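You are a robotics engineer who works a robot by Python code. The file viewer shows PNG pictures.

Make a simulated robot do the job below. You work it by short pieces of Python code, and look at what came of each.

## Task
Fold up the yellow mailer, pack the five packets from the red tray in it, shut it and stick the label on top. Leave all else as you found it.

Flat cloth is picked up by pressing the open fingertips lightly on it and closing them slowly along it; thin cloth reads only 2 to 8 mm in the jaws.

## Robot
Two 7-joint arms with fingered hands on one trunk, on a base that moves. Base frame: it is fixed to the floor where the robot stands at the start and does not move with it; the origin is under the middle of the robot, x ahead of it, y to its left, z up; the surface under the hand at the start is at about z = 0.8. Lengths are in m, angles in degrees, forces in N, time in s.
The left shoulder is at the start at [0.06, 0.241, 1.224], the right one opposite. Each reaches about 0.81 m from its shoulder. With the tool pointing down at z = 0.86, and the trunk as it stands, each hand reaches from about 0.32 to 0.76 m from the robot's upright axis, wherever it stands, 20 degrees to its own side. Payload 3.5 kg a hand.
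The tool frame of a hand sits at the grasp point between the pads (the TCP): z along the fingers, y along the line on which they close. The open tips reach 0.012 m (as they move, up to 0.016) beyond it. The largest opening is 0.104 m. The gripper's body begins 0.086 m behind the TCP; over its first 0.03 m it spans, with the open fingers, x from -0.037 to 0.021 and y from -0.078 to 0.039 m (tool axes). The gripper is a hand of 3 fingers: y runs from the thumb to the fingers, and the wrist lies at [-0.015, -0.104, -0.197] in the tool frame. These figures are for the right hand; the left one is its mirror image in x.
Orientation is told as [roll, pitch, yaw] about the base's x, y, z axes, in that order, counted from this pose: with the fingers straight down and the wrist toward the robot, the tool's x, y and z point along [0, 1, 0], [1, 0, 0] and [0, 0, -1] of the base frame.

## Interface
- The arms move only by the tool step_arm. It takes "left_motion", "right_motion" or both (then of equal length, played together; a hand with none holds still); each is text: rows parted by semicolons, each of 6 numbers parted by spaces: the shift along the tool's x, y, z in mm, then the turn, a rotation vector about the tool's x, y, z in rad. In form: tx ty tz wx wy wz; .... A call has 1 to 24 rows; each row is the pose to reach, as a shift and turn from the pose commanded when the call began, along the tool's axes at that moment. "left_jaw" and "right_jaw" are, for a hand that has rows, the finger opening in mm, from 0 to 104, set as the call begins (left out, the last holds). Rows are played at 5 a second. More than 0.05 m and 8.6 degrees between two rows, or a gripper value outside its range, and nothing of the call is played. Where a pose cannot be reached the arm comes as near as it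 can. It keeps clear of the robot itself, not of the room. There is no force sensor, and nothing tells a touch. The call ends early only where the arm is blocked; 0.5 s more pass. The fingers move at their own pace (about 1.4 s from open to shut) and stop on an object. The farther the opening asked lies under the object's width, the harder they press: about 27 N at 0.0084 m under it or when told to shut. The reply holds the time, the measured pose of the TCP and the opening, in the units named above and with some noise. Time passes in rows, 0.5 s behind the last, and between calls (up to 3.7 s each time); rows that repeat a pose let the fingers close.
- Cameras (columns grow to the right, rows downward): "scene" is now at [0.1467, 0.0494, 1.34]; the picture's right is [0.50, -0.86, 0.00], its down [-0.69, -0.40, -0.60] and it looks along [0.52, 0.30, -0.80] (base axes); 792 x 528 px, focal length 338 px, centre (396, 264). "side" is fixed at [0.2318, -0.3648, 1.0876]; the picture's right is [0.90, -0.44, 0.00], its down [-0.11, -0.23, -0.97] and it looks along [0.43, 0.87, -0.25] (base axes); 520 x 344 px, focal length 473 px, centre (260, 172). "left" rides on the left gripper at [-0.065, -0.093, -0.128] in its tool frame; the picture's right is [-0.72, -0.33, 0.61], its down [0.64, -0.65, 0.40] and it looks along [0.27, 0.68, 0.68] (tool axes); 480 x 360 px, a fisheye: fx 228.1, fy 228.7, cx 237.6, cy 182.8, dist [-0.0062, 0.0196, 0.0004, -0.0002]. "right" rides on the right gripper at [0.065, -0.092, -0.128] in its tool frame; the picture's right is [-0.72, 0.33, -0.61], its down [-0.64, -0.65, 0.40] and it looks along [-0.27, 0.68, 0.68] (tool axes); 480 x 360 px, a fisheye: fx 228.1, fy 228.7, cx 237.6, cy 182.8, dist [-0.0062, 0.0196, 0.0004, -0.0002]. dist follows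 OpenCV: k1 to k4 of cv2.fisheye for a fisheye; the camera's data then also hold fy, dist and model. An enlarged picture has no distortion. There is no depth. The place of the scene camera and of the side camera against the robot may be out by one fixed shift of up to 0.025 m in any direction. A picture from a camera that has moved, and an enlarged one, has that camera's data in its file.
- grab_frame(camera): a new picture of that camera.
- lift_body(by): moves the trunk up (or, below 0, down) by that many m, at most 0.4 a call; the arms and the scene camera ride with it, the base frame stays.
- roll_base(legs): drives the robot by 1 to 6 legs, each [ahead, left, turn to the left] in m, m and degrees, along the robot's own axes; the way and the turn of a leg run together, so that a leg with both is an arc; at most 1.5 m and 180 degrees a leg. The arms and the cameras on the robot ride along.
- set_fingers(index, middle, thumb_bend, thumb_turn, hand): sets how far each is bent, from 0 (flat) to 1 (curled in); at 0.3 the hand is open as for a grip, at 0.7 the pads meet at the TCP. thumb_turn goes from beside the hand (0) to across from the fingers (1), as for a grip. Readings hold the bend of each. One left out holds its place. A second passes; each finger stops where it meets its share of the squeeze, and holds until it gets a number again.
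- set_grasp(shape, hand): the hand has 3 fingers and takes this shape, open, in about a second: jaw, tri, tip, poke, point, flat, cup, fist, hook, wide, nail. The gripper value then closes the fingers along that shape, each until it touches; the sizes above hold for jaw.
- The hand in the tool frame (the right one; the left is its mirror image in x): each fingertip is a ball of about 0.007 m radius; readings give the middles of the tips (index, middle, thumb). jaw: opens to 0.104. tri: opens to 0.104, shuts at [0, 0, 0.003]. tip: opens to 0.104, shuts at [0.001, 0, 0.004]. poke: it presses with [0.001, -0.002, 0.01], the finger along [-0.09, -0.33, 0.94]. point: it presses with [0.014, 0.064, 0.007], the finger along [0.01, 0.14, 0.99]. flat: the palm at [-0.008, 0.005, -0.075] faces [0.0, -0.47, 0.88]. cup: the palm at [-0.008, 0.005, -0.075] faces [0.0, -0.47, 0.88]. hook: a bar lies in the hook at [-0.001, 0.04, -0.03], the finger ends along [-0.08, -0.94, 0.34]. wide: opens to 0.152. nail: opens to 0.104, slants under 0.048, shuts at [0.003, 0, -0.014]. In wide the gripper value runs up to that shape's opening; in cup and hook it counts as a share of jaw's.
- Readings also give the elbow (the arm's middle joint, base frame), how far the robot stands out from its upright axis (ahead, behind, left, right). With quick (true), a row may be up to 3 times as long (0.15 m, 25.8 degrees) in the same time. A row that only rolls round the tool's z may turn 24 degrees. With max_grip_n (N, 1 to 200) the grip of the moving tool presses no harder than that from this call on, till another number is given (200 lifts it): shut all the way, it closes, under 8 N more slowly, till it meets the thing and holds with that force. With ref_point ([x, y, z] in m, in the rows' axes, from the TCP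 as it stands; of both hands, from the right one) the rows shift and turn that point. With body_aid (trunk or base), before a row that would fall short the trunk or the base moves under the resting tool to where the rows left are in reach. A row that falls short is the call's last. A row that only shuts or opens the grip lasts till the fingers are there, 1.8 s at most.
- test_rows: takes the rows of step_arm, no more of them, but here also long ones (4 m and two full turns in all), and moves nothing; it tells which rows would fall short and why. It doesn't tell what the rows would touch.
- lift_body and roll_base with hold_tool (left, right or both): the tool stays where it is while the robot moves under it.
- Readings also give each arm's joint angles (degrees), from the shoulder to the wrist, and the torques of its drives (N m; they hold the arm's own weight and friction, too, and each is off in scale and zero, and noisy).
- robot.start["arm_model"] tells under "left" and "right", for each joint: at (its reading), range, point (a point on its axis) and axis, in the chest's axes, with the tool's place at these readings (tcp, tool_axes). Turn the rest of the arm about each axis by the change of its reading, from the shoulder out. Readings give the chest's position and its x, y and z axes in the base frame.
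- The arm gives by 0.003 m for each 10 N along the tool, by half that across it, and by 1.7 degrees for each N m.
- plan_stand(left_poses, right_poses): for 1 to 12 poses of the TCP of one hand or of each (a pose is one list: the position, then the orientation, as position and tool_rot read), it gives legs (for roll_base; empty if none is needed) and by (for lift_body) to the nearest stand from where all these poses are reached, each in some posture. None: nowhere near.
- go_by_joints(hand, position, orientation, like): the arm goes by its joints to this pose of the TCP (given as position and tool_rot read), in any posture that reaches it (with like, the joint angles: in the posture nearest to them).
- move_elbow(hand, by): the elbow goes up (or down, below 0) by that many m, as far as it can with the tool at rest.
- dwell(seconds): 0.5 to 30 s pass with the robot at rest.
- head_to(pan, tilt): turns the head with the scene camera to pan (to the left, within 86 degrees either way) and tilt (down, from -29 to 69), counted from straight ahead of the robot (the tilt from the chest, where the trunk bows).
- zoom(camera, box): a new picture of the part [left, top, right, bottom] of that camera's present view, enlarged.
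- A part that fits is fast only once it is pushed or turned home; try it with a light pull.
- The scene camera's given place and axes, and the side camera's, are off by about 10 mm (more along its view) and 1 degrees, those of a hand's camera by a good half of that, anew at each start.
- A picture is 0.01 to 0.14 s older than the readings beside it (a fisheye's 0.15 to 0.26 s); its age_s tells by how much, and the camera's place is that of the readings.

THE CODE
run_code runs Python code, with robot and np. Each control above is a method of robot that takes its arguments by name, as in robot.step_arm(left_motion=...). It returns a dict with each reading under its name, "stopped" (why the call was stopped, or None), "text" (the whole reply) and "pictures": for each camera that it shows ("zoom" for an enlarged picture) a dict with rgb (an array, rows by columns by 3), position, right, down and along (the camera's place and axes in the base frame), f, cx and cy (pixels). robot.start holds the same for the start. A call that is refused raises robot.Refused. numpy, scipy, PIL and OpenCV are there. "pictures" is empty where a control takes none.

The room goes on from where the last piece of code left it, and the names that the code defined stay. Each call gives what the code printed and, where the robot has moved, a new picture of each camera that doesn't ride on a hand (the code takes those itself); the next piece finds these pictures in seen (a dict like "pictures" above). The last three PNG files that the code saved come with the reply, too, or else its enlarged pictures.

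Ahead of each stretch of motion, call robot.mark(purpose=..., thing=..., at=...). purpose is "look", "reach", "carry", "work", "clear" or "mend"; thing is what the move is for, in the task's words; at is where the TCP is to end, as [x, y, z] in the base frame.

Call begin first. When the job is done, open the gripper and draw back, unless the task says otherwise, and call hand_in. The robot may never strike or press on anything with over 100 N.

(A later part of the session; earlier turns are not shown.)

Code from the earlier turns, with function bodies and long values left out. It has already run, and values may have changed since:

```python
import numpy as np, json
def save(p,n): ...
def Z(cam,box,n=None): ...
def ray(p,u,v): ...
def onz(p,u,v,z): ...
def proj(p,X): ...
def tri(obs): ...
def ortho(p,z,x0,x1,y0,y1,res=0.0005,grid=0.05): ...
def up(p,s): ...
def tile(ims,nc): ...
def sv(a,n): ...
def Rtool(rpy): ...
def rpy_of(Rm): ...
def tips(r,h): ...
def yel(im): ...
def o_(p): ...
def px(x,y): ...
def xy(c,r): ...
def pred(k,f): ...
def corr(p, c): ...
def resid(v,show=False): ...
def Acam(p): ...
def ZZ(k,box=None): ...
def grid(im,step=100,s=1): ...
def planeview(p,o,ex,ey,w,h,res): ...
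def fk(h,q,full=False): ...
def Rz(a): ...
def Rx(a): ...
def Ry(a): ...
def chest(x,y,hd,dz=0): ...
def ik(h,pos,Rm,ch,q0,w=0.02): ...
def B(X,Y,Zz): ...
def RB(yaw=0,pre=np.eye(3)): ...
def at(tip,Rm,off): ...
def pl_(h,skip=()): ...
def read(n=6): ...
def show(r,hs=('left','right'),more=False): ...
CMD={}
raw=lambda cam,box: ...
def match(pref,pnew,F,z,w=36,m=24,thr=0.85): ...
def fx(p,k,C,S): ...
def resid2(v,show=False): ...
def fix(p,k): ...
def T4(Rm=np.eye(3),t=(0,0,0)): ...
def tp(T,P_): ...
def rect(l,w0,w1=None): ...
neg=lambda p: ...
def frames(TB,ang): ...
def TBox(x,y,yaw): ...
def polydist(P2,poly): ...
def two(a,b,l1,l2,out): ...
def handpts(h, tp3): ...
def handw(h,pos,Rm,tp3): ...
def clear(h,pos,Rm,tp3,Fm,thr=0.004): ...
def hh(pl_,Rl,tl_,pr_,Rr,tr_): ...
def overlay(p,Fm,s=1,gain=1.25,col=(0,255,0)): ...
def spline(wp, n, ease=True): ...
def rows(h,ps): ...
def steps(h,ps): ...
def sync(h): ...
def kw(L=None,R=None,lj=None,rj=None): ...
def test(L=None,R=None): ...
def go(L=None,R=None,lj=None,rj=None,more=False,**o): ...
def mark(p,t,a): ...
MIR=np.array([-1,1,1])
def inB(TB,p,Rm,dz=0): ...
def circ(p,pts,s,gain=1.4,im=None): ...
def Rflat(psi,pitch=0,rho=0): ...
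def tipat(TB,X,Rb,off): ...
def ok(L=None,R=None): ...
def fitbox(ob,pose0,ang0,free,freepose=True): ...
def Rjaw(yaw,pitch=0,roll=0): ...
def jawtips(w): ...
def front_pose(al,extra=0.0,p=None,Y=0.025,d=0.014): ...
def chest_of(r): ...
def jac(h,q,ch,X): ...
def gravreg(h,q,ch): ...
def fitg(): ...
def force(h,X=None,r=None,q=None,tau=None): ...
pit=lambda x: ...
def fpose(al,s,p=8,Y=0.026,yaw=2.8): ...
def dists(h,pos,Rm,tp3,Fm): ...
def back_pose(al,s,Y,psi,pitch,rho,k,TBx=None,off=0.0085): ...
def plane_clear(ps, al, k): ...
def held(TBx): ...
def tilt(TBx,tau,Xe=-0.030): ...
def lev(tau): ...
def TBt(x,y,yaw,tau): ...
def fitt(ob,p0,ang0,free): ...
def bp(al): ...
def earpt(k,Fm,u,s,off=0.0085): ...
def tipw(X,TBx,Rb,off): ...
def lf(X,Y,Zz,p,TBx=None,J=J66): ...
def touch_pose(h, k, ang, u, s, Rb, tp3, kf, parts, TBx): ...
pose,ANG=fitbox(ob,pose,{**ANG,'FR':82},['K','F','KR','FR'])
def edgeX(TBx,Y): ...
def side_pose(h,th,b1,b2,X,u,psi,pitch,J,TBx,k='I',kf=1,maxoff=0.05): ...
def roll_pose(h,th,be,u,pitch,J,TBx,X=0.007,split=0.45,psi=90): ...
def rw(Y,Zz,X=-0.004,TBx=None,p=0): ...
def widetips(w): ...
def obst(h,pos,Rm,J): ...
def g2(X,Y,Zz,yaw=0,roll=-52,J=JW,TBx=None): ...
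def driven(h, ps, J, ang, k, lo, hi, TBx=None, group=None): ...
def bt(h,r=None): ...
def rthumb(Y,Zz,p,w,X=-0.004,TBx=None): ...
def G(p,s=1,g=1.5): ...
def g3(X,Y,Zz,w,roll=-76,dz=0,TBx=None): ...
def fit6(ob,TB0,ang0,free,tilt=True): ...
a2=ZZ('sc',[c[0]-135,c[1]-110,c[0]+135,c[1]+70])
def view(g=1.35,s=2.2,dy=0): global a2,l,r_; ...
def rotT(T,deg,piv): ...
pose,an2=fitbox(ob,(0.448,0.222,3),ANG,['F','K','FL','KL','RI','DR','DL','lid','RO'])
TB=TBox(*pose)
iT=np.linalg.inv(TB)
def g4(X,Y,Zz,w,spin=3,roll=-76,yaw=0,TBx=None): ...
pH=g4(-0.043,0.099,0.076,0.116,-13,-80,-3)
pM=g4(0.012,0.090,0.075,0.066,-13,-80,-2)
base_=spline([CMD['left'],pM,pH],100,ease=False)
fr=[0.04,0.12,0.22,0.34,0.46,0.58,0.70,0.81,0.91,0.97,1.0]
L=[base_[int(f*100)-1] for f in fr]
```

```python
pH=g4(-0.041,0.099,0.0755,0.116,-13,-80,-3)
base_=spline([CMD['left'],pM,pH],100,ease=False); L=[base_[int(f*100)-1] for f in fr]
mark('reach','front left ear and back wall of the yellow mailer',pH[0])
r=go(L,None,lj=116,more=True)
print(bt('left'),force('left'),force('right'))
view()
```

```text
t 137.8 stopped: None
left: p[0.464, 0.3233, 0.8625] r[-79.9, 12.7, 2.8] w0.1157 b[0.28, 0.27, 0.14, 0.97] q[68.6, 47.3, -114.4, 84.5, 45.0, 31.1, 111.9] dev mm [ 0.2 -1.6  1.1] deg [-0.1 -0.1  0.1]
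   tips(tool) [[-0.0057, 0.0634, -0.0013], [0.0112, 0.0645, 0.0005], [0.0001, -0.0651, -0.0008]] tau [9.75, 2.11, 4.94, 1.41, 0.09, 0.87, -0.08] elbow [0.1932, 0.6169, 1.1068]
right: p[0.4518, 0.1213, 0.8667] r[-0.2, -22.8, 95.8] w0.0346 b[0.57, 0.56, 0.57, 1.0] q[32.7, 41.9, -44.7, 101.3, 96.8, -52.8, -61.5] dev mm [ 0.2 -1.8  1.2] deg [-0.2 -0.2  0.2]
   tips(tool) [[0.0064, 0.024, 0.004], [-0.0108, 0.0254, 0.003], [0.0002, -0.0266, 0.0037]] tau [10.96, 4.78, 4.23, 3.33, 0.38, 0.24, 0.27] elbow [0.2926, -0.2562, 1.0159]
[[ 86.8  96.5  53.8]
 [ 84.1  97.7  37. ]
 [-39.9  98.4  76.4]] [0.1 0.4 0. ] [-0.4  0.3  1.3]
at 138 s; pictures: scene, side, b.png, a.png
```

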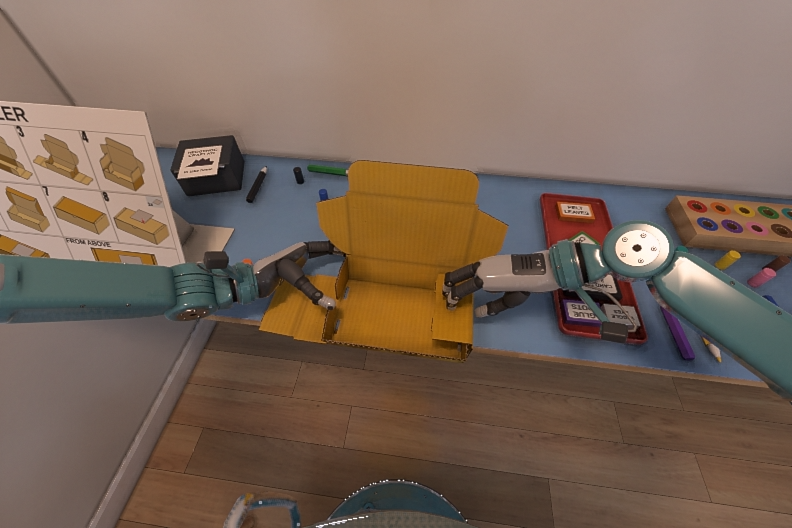

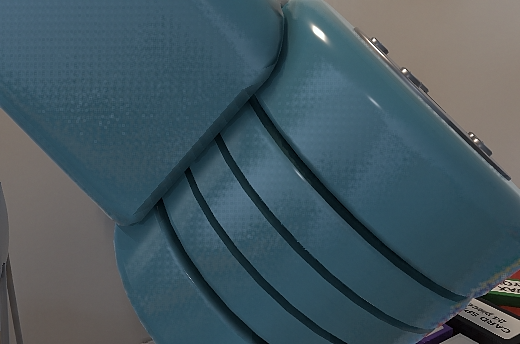

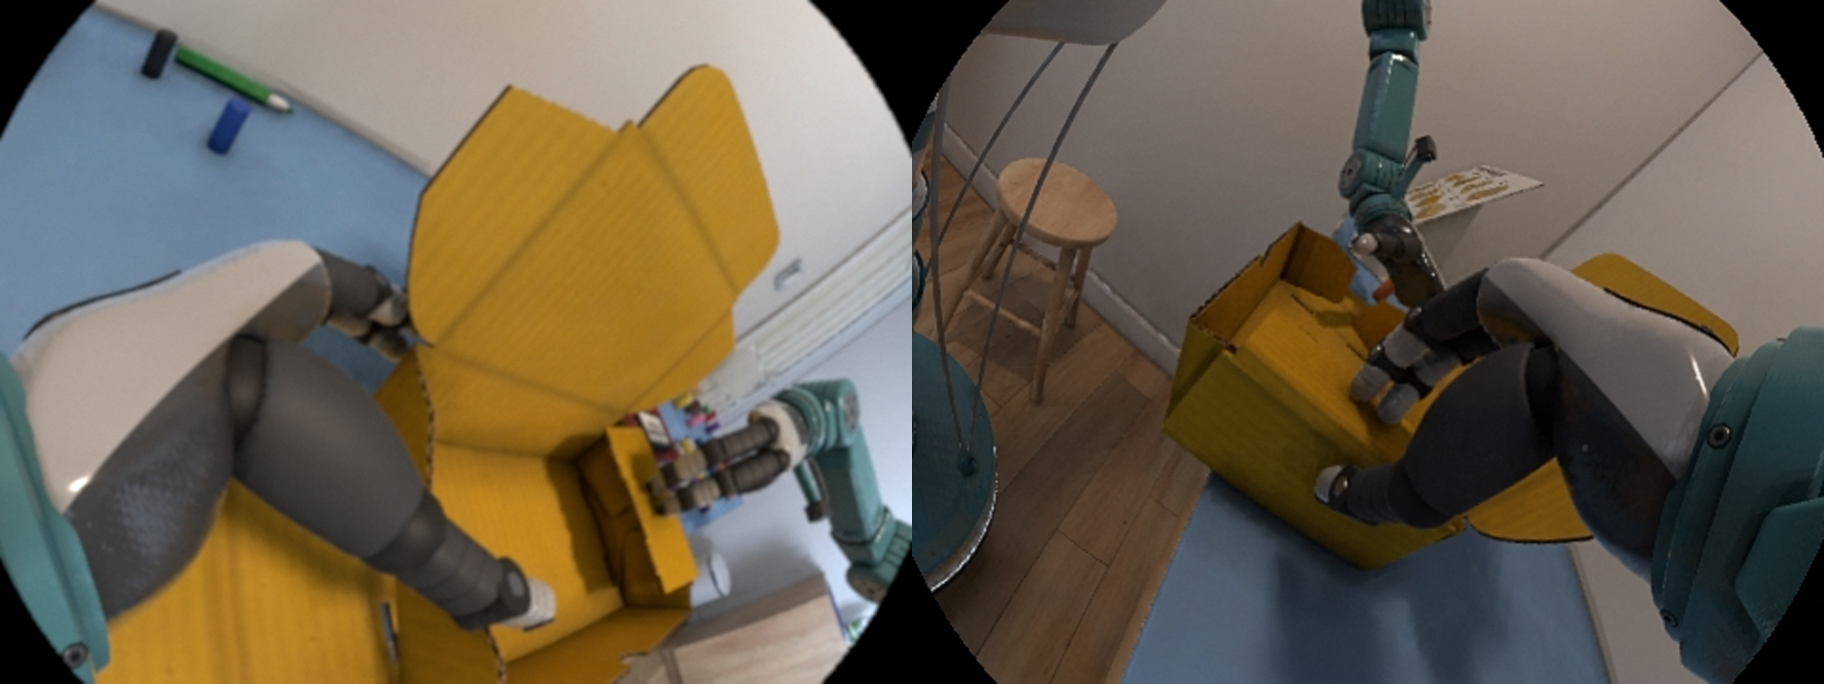

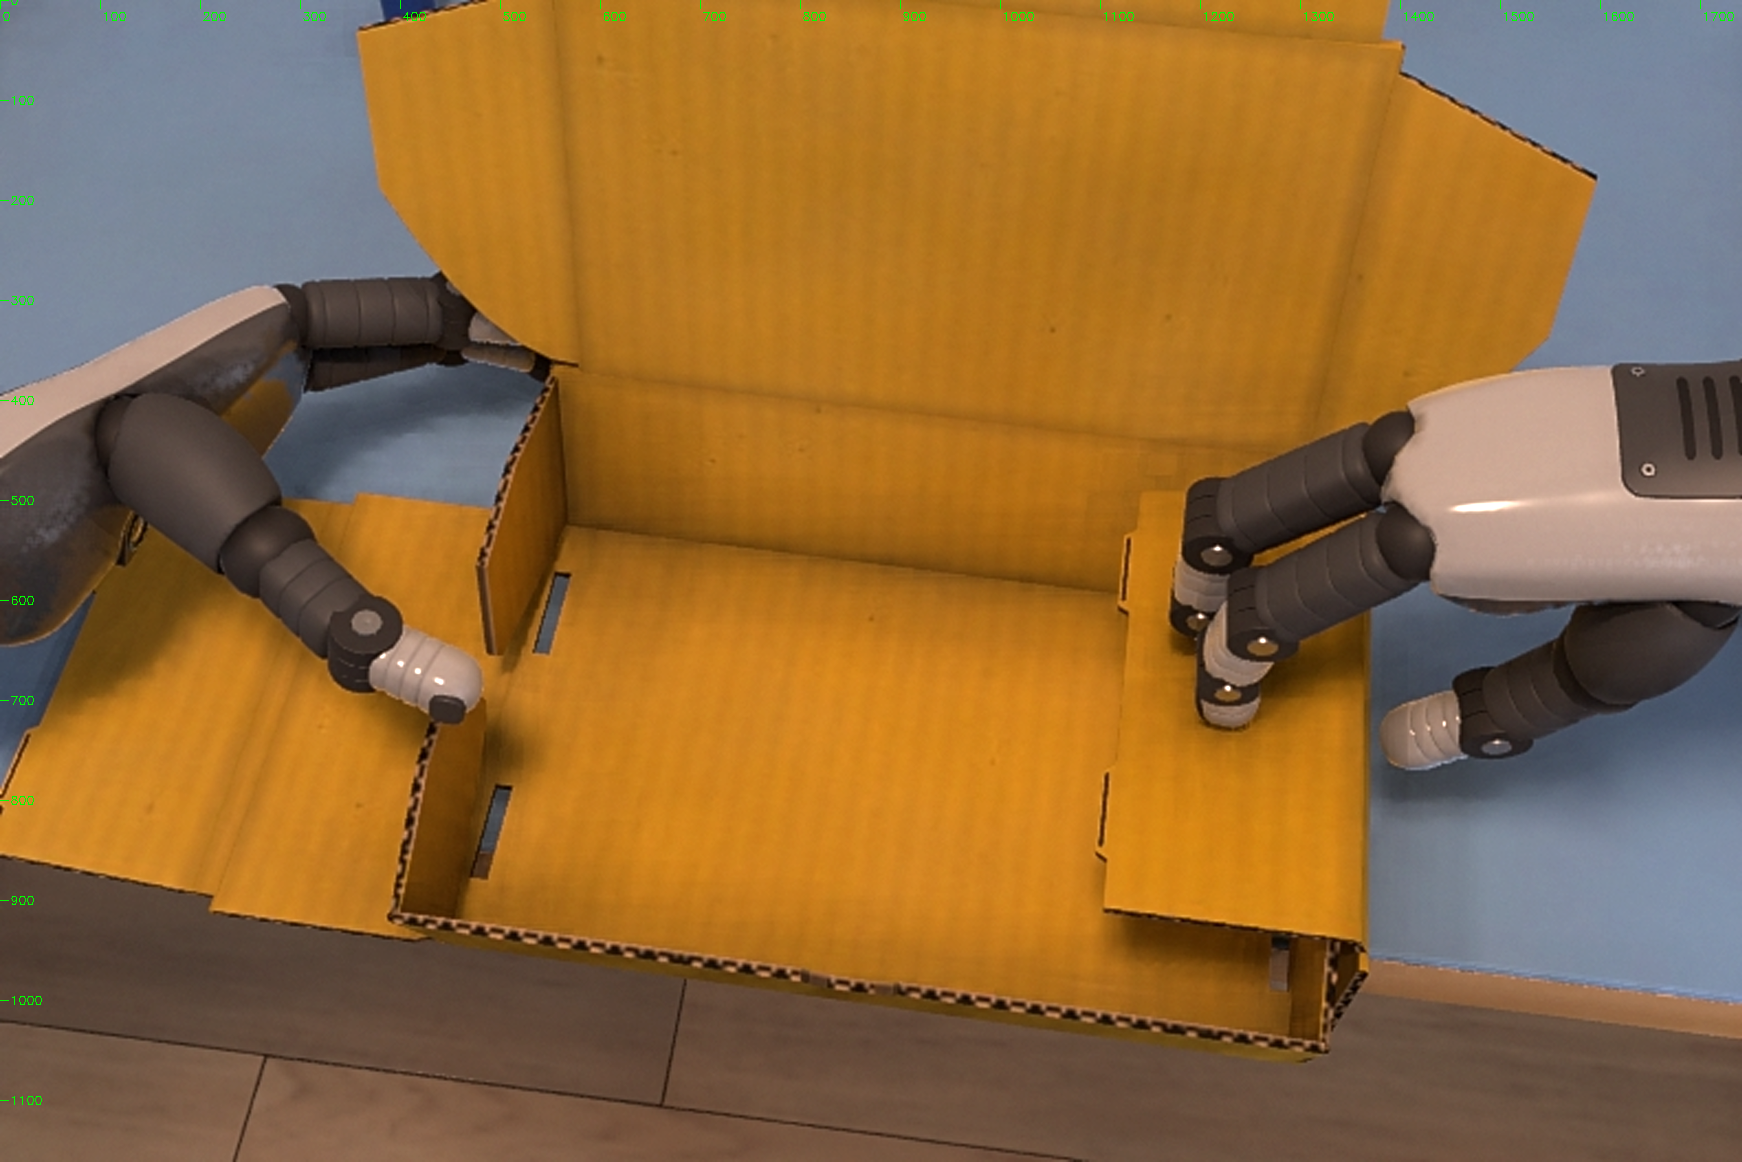

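```python
ob=[(a2,2.2,552,613,'base',(0.0335,0.101)),(a2,2.2,490,832,'base',(-0.0335,0.101)),(a2,2.2,568,525,'base',(0.062,0.1045)),(a2,2.2,1327,1048,'F',(0.057,0.1045,0)),(a2,2.2,394,916,'F',(0.057,-0.1045,0)),(a2,2.2,553,369,'K',(0.0575,0.1045,0)),
(a2,2.2,1104,908,'RI',(0.0545,-0.058,0)),(a2,2.2,491,653,'KL',(0.0595,-0.006,0)),(a2,2.2,484,700,'FL',(0.0595,0.006,0.0015)),(a2,2.2,1596,179,'DR',(0.0485,0.1)),(a2,2.2,210,909,'LO',(0.057,0.065)),(a2,2.2,359,31,'DL',(0.0485,-0.1)),(a2,2.2,1403,45,'lid',(0.124,-0.0965)),(a2,2.2,358,494,'LO',(0.057,-0.065)),(a2,2.2,1366,972,'RO',(0.057,-0.065,-0.0015))]
pose,an2=fitbox(ob,pose,ANG,['F','K','FL','KL','RI','DR','DL','lid','RO'])
ANG.update(an2); TB=TBox(*pose); iT=np.linalg.inv(TB); print(bt('left'),bt('right'),[round(edgeX(TB,Y),4) for Y in(-0.108,0.108,0.2)])
Fm=frames(TB,ANG)
for u,s in((0.035,0.053),(0.0595,0.04)): print(np.round(tp(iT,tp(Fm['FL'],[u,s,0]))*1000,1))
zl=ZZ('L',[200,250,330,360]); zr=ZZ('R',[180,105,260,185])
sv(tile([overlay(zl,Fm,1.9,1.6),overlay(zr,Fm,1.9,1.8)],2),'b.png')
```

```text
pose [0.4431 0.2244 5.2792] {'F': 71.0, 'FR': 98.0, 'FL': 86.8, 'K': 76.5, 'lid': 1.7, 'DR': 9.4, 'KR': 98.0, 'KL': 85.2, 'RO': 85.6, 'RS': 45.0, 'RI': 55.6, 'DL': 0.7, 'LO': 0.0} res [0.3 0.9 1.2 0.7 0.3 0.7 1.  0.7 0.2 0.8 1.3 0.4 1.1 1.  1.2]
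[[ 93.   94.1  53.8]
 [ 90.4  95.4  37. ]
 [-33.5 100.1  76.4]] [[  -7.4  -79.9   71.8]
 [   9.8  -78.8   73.3]
 [  -0.8 -126.6   52.5]] [-0.035, -0.0389, -0.0405]
[-47.7 106.5  63. ]
[-20.4 107.8  58.7]
at 138 s; pictures: b.png
```

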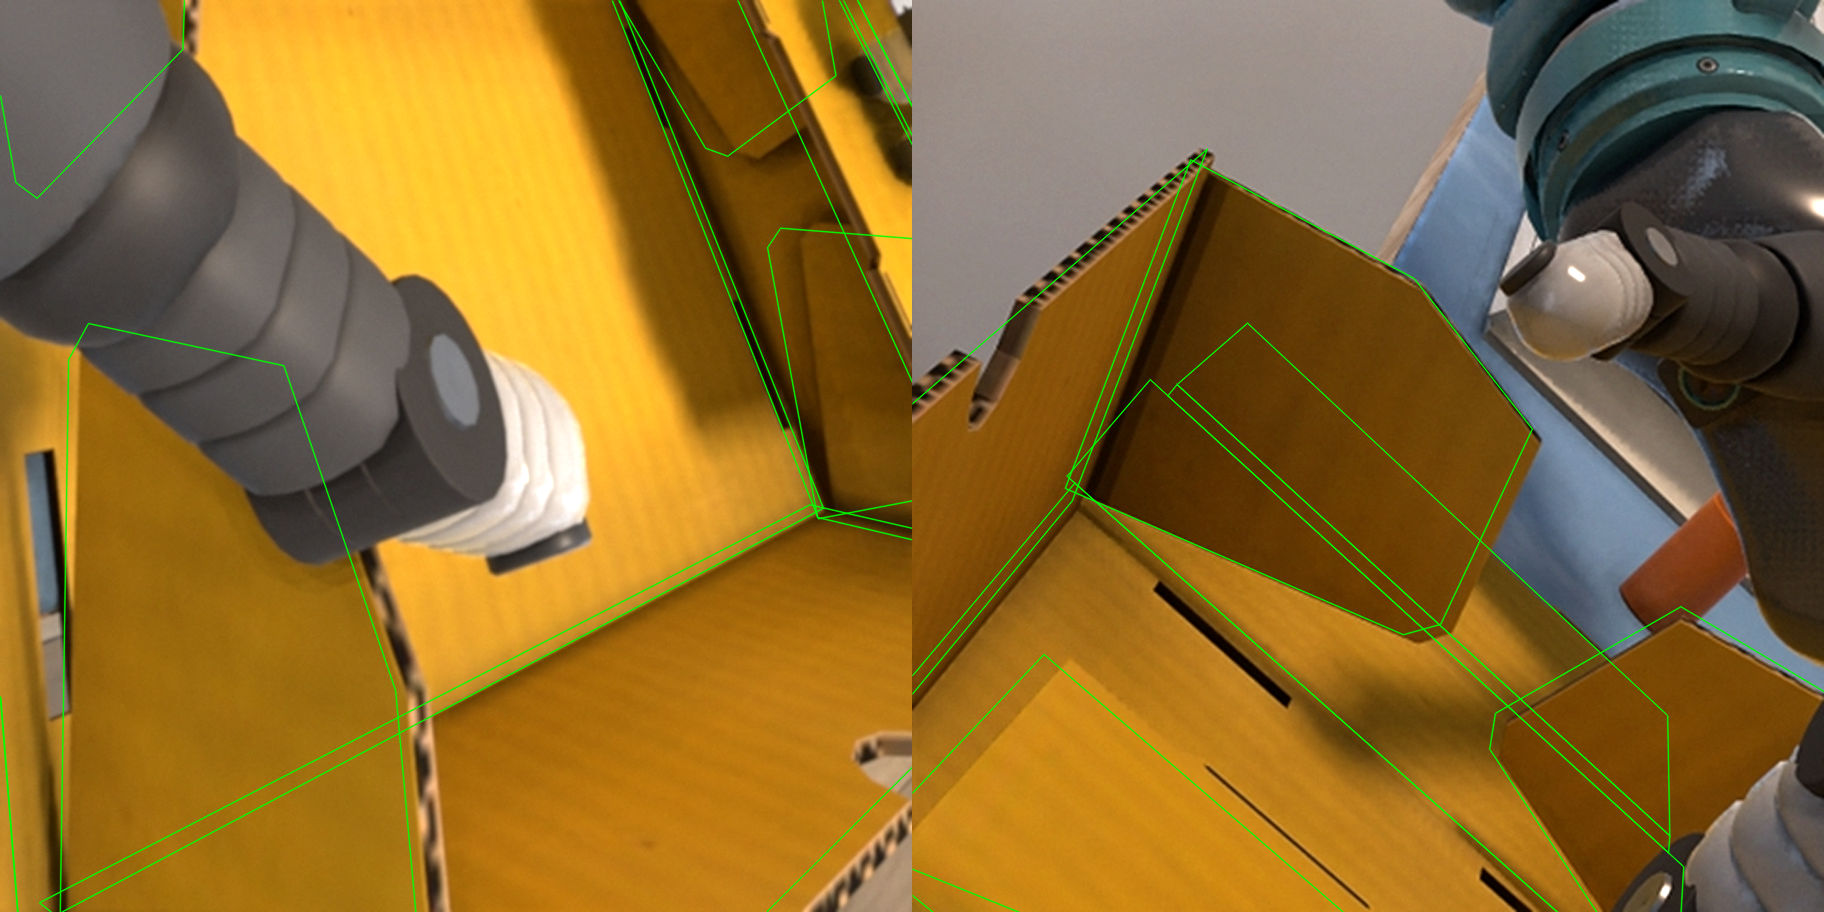

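```python
def gt(X,Zz,Y=0.100): return g4(X,Y,Zz,0.116,-13,-80,-3)
L=[gt(-0.039,0.072),gt(-0.0405,0.0672),gt(-0.0385,0.0652),gt(-0.0335,0.0630),gt(-0.0285,0.0600),gt(-0.0235,0.0565),gt(-0.0195,0.0532),gt(-0.0185,0.0522)]
pR=rthumb(-0.1175,0.0515,23,0.036)
R=[CMD['right']]*3+spline([CMD['right'],pR],5)
print(ok(L,R))
mark('work','front wall of the yellow mailer',L[-1][0])
r=go(L,R,more=True)
print(bt('left'),bt('right'),force('left'),force('right'))
view()
```

```text
True
t 139.9 stopped: None
left: p[0.4798, 0.3267, 0.8375] r[-79.8, 12.9, 4.5] w0.1175 b[0.28, 0.27, 0.1, 0.97] q[67.1, 42.6, -115.8, 76.8, 47.9, 34.3, 111.6] dev mm [ 0.  -1.  -0.6] deg [-0.1  0.1 -0.1]
   tips(tool) [[-0.0057, 0.0634, -0.0013], [0.0112, 0.0645, 0.0005], [-0.0005, -0.0657, -0.0014]] tau [9.07, 2.49, 4.11, 1.24, -0.03, 0.49, -0.27] elbow [0.2049, 0.5988, 1.0931]
right: p[0.4483, 0.1271, 0.8623] r[-0.2, -22.8, 95.2] w0.0372 b[0.57, 0.56, 0.54, 1.0] q[32.4, 41.5, -45.3, 102.3, 95.1, -51.6, -59.8] dev mm [ 0.5 -2.8 -2.7] deg [-0.2 -0.2 -0.2]
   tips(tool) [[0.0064, 0.024, 0.004], [-0.0108, 0.0254, 0.003], [0.0, -0.0265, 0.0016]] tau [9.91, 3.21, 4.08, 3.8, 0.58, 0.07, 0.23] elbow [0.2922, -0.2528, 1.0172]
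[[109.1  97.9  28.5]
 [106.4  99.1  11.8]
 [-17.9 100.6  52.4]] [[ -10.1  -73.7   67.4]
 [   7.1  -72.8   68.9]
 [  -3.8 -121.2   50.1]] [1.  0.3 1.7] [ 0.8 -1.5  1.8]
at 140 s; pictures: scene, side, b.png, a.png
```

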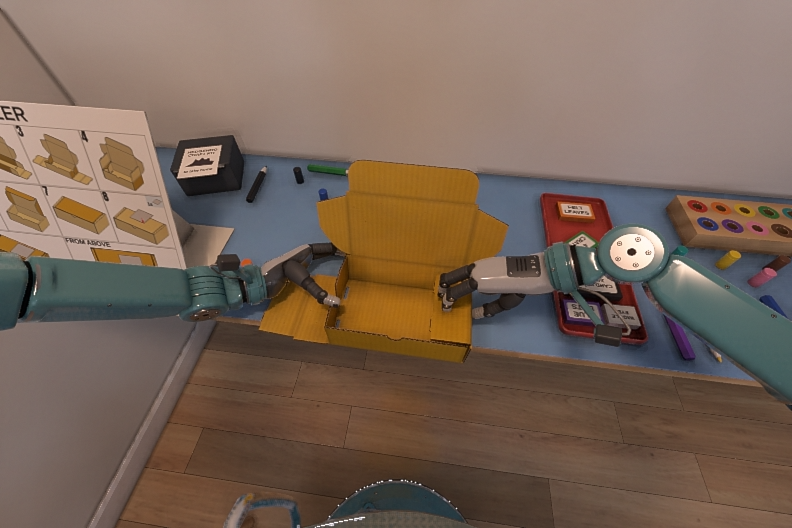

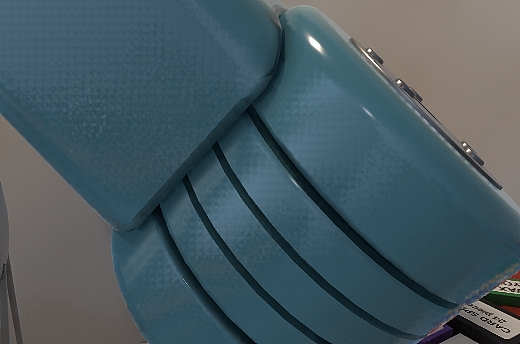

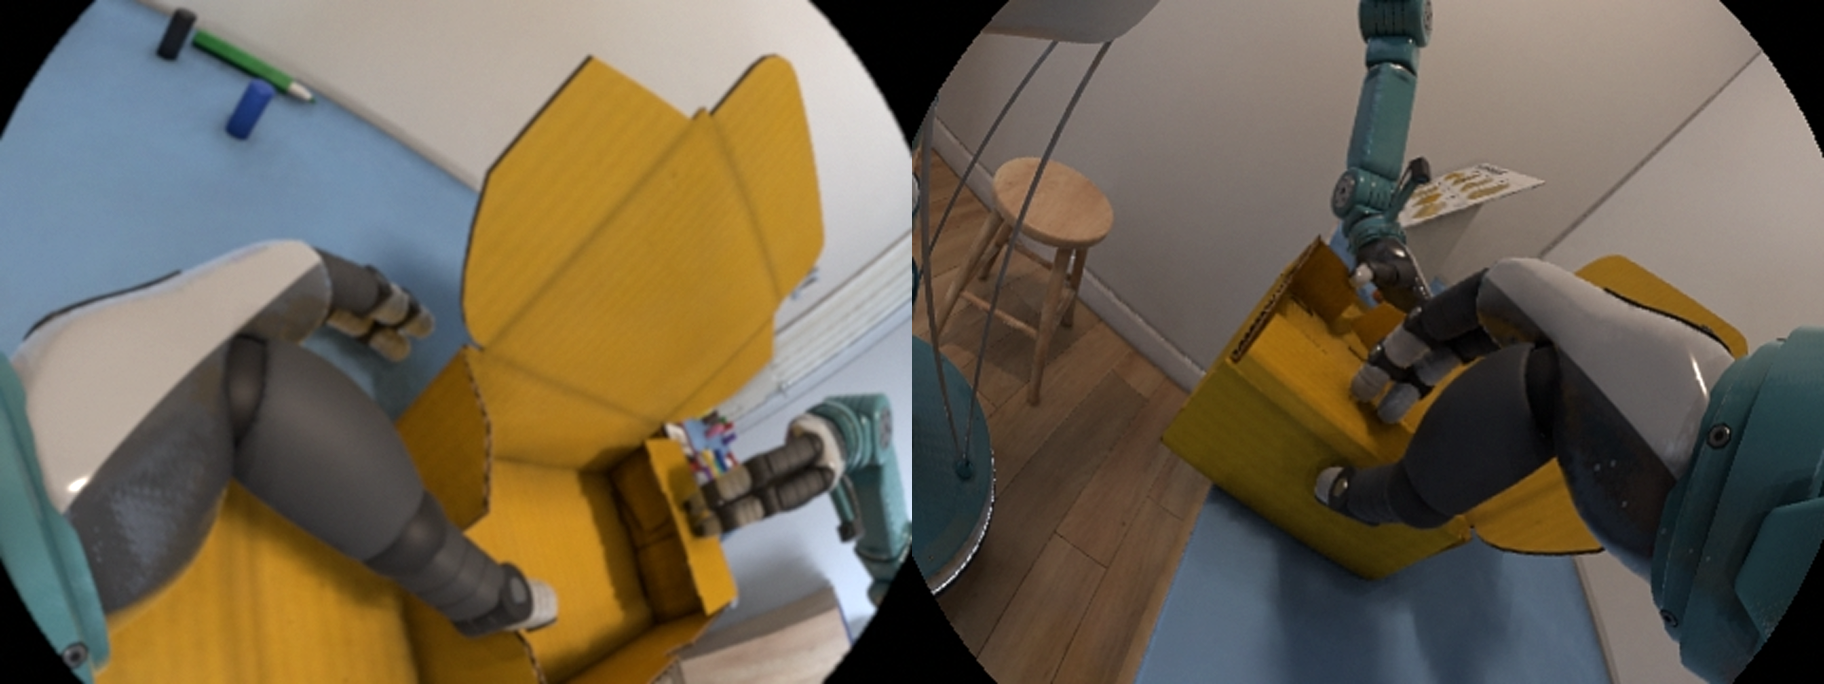

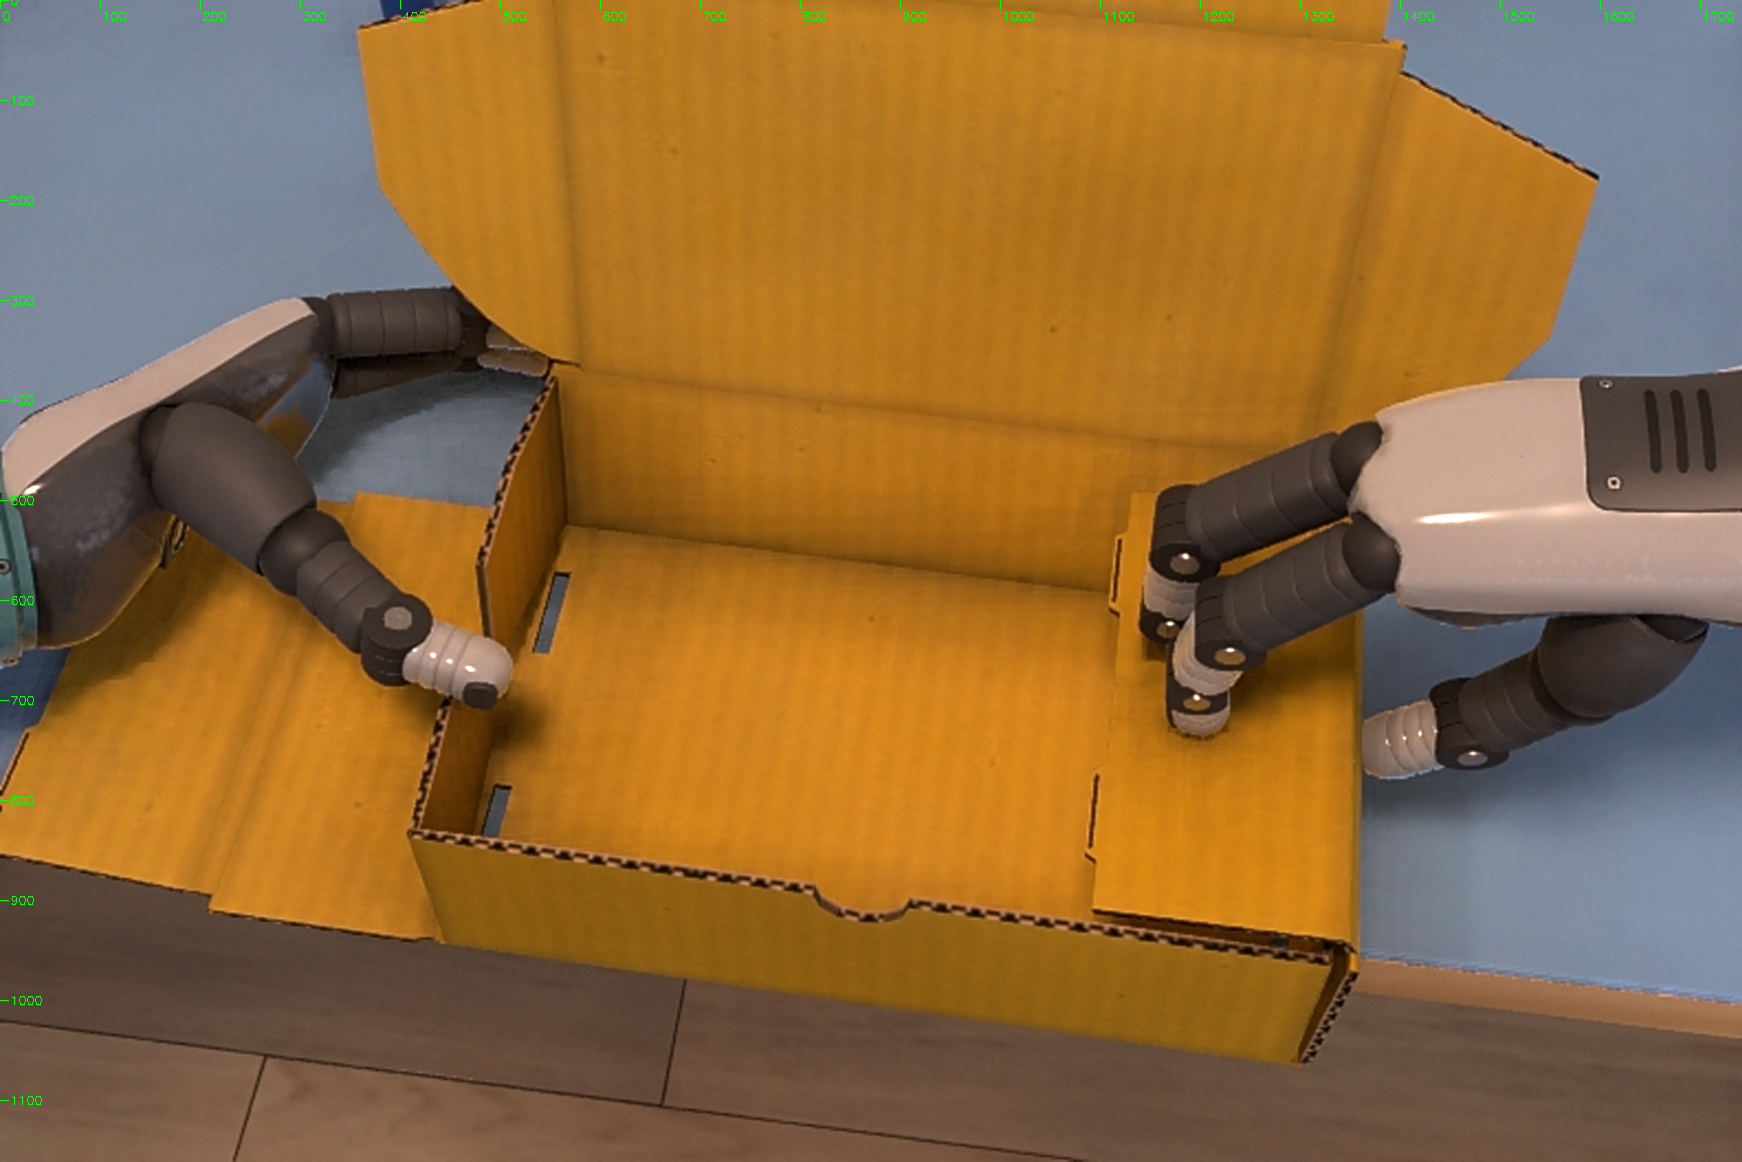

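```python
pF=g4(-0.0185,0.100,0.0500,0.116,-4,-80,-3)
Jf=np.array([[.006,.027,.0035],[-.011,.027,.004],widetips(0.116)[2]])
print(np.round(np.array([tp(iT,pF[0]+pF[1]@(j*MIR)) for j in Jf])*1000).tolist(),clear('left',*pF,Jf,frames(TB,{**ANG,'F':90,'K':90,'lid':1}),0.004),clear('left',*pF,widetips(0.116),frames(TB,{**ANG,'F':90,'lid':1}),0.004),obst('left',*pF,Jf))
L=spline([CMD['left'],pF],3)
mark('work','back wall of the yellow mailer',pF[0])
r=go(L,None)
print(bt('left'),force('left'))
r=robot.set_fingers(index=0.55,middle=0.53,hand='left'); show(r,more=True)
print(bt('left'),bt('right'),force('left'),force('right'))
view()
```

```text
[[75.0, 92.0, 49.0], [74.0, 95.0, 32.0], [-19.0, 100.0, 50.0]] ['K/index:3', 'K/middle:2', 'FL/thumb:-5'] ['FL/thumb:-5'] {'orange cap': 33, 'blue cap': 145, 'card': 40}
t 141.0 stopped: None
left: p[0.4824, 0.3251, 0.8468] r[-79.9, 4.2, 3.1] w0.1162 b[0.28, 0.27, 0.15, 0.97] q[64.3, 42.3, -112.3, 74.6, 46.6, 39.0, 104.8] dev mm [ 1.  -0.9  0.8] deg [0.1 0.3 0.1]
right: p[0.4479, 0.127, 0.8627] r[-0.1, -22.8, 95.2] w0.0352 b[0.57, 0.56, 0.57, 1.0] q[32.4, 41.5, -45.3, 102.3, 95.2, -51.7, -59.7] dev mm [ 0.1 -2.9 -2.3] deg [-0.2 -0.1 -0.1]
[[112.1  94.5  47.5]
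 [112.   95.7  30.5]
 [-15.3  99.   51.6]] [2.1 0.1 3. ]
t 142.3 stopped: None
left: p[0.4818, 0.3272, 0.8459] r[-79.9, 4.1, 3.1] w0.0683 b[0.6, 0.53, 0.38, 1.0] q[64.0, 42.3, -112.1, 74.4, 46.7, 39.3, 104.4] dev mm [ 0.4  1.2 -0.1] deg [0.1 0.2 0.1]
   tips(tool) [[-0.0064, 0.0211, 0.0029], [0.0106, 0.0283, 0.0041], [0.003, -0.0612, -0.0013]] tau [9.72, 2.12, 4.48, 1.48, 0.16, 1.09, -0.09] elbow [0.2046, 0.5953, 1.0813]
right: p[0.4481, 0.1271, 0.8627] r[-0.1, -22.8, 95.3] w0.0368 b[0.57, 0.56, 0.55, 1.0] q[32.4, 41.5, -45.3, 102.3, 95.2, -51.7, -59.7] dev mm [ 0.3 -2.8 -2.3] deg [-0.2 -0.1 -0. ]
   tips(tool) [[0.0064, 0.024, 0.004], [-0.0108, 0.0254, 0.003], [-0.0006, -0.026, 0.0032]] tau [10.92, 3.9, 4.06, 3.72, 0.44, 0.26, 0.17] elbow [0.2922, -0.2528, 1.0172]
[[ 69.3  94.   49.7]
 [ 75.4  95.6  32.3]
 [-13.1 102.9  47.1]] [[ -10.3  -73.7   67.8]
 [   6.9  -72.8   69.3]
 [  -3.3 -120.1   49.2]] [ 1.2  0.2 -0.6] [-0.2 -1.   1.5]
at 142 s; pictures: scene, side, b.png, a.png
```

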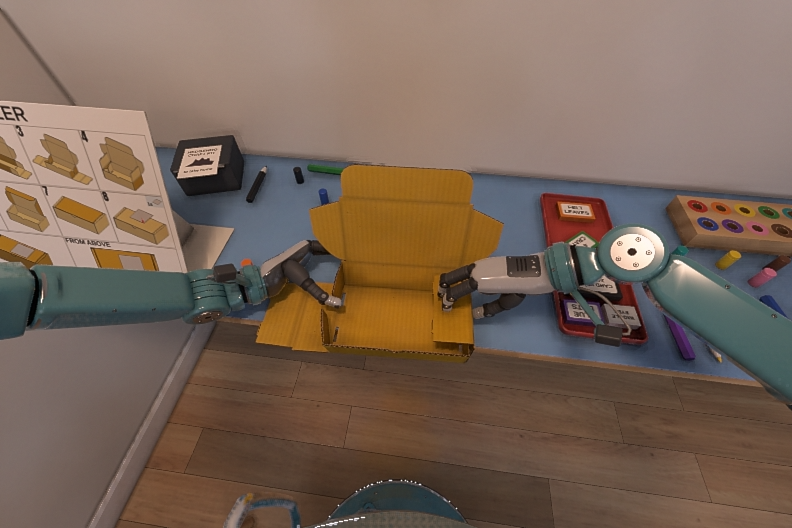

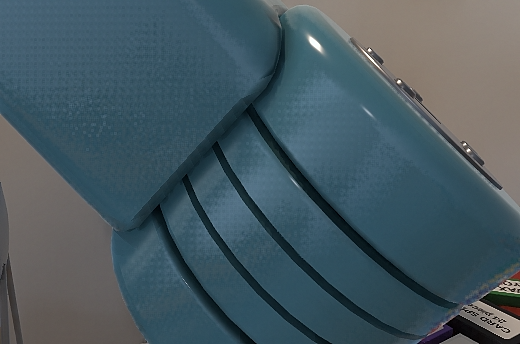

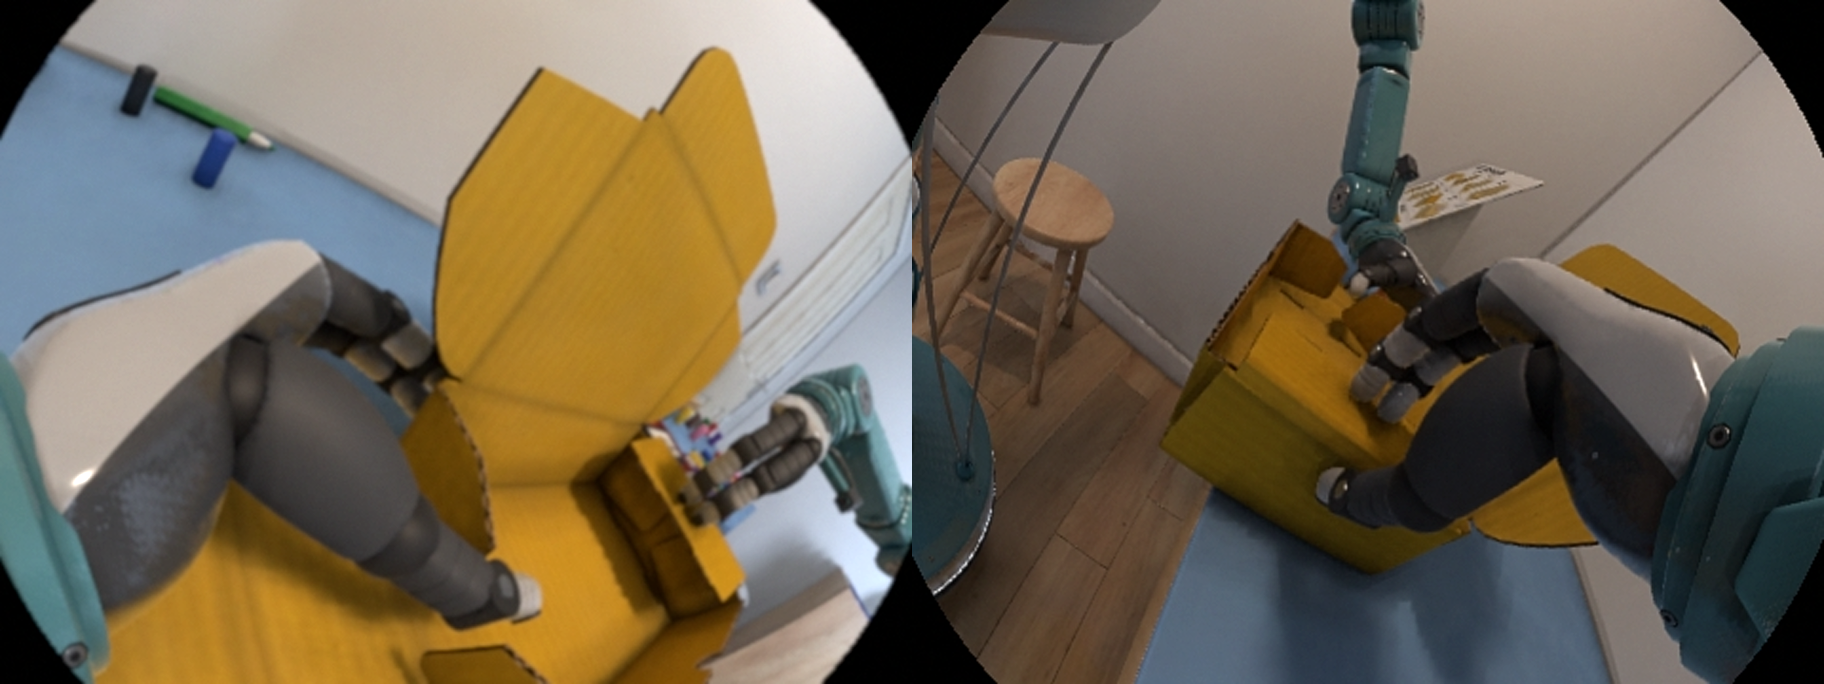

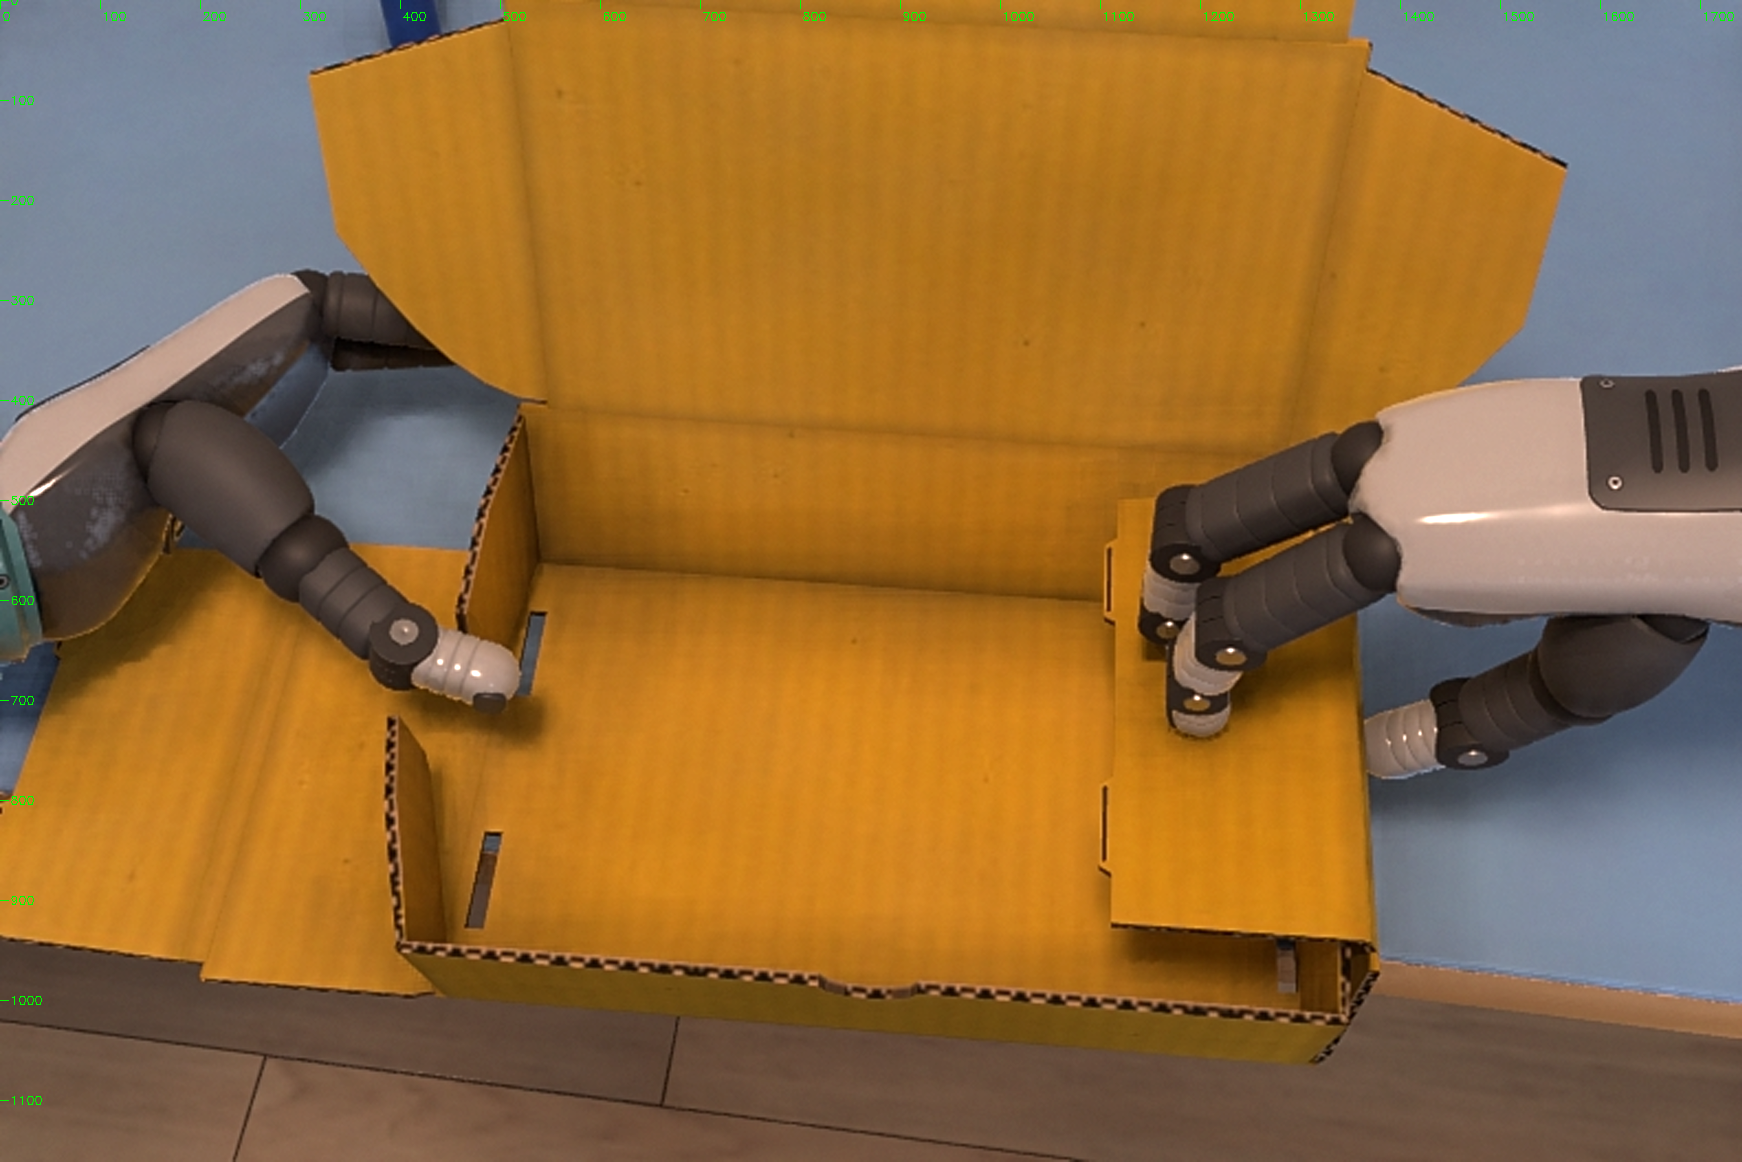

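```python
view()
```

```text
at 142 s; pictures: b.png, a.png
```

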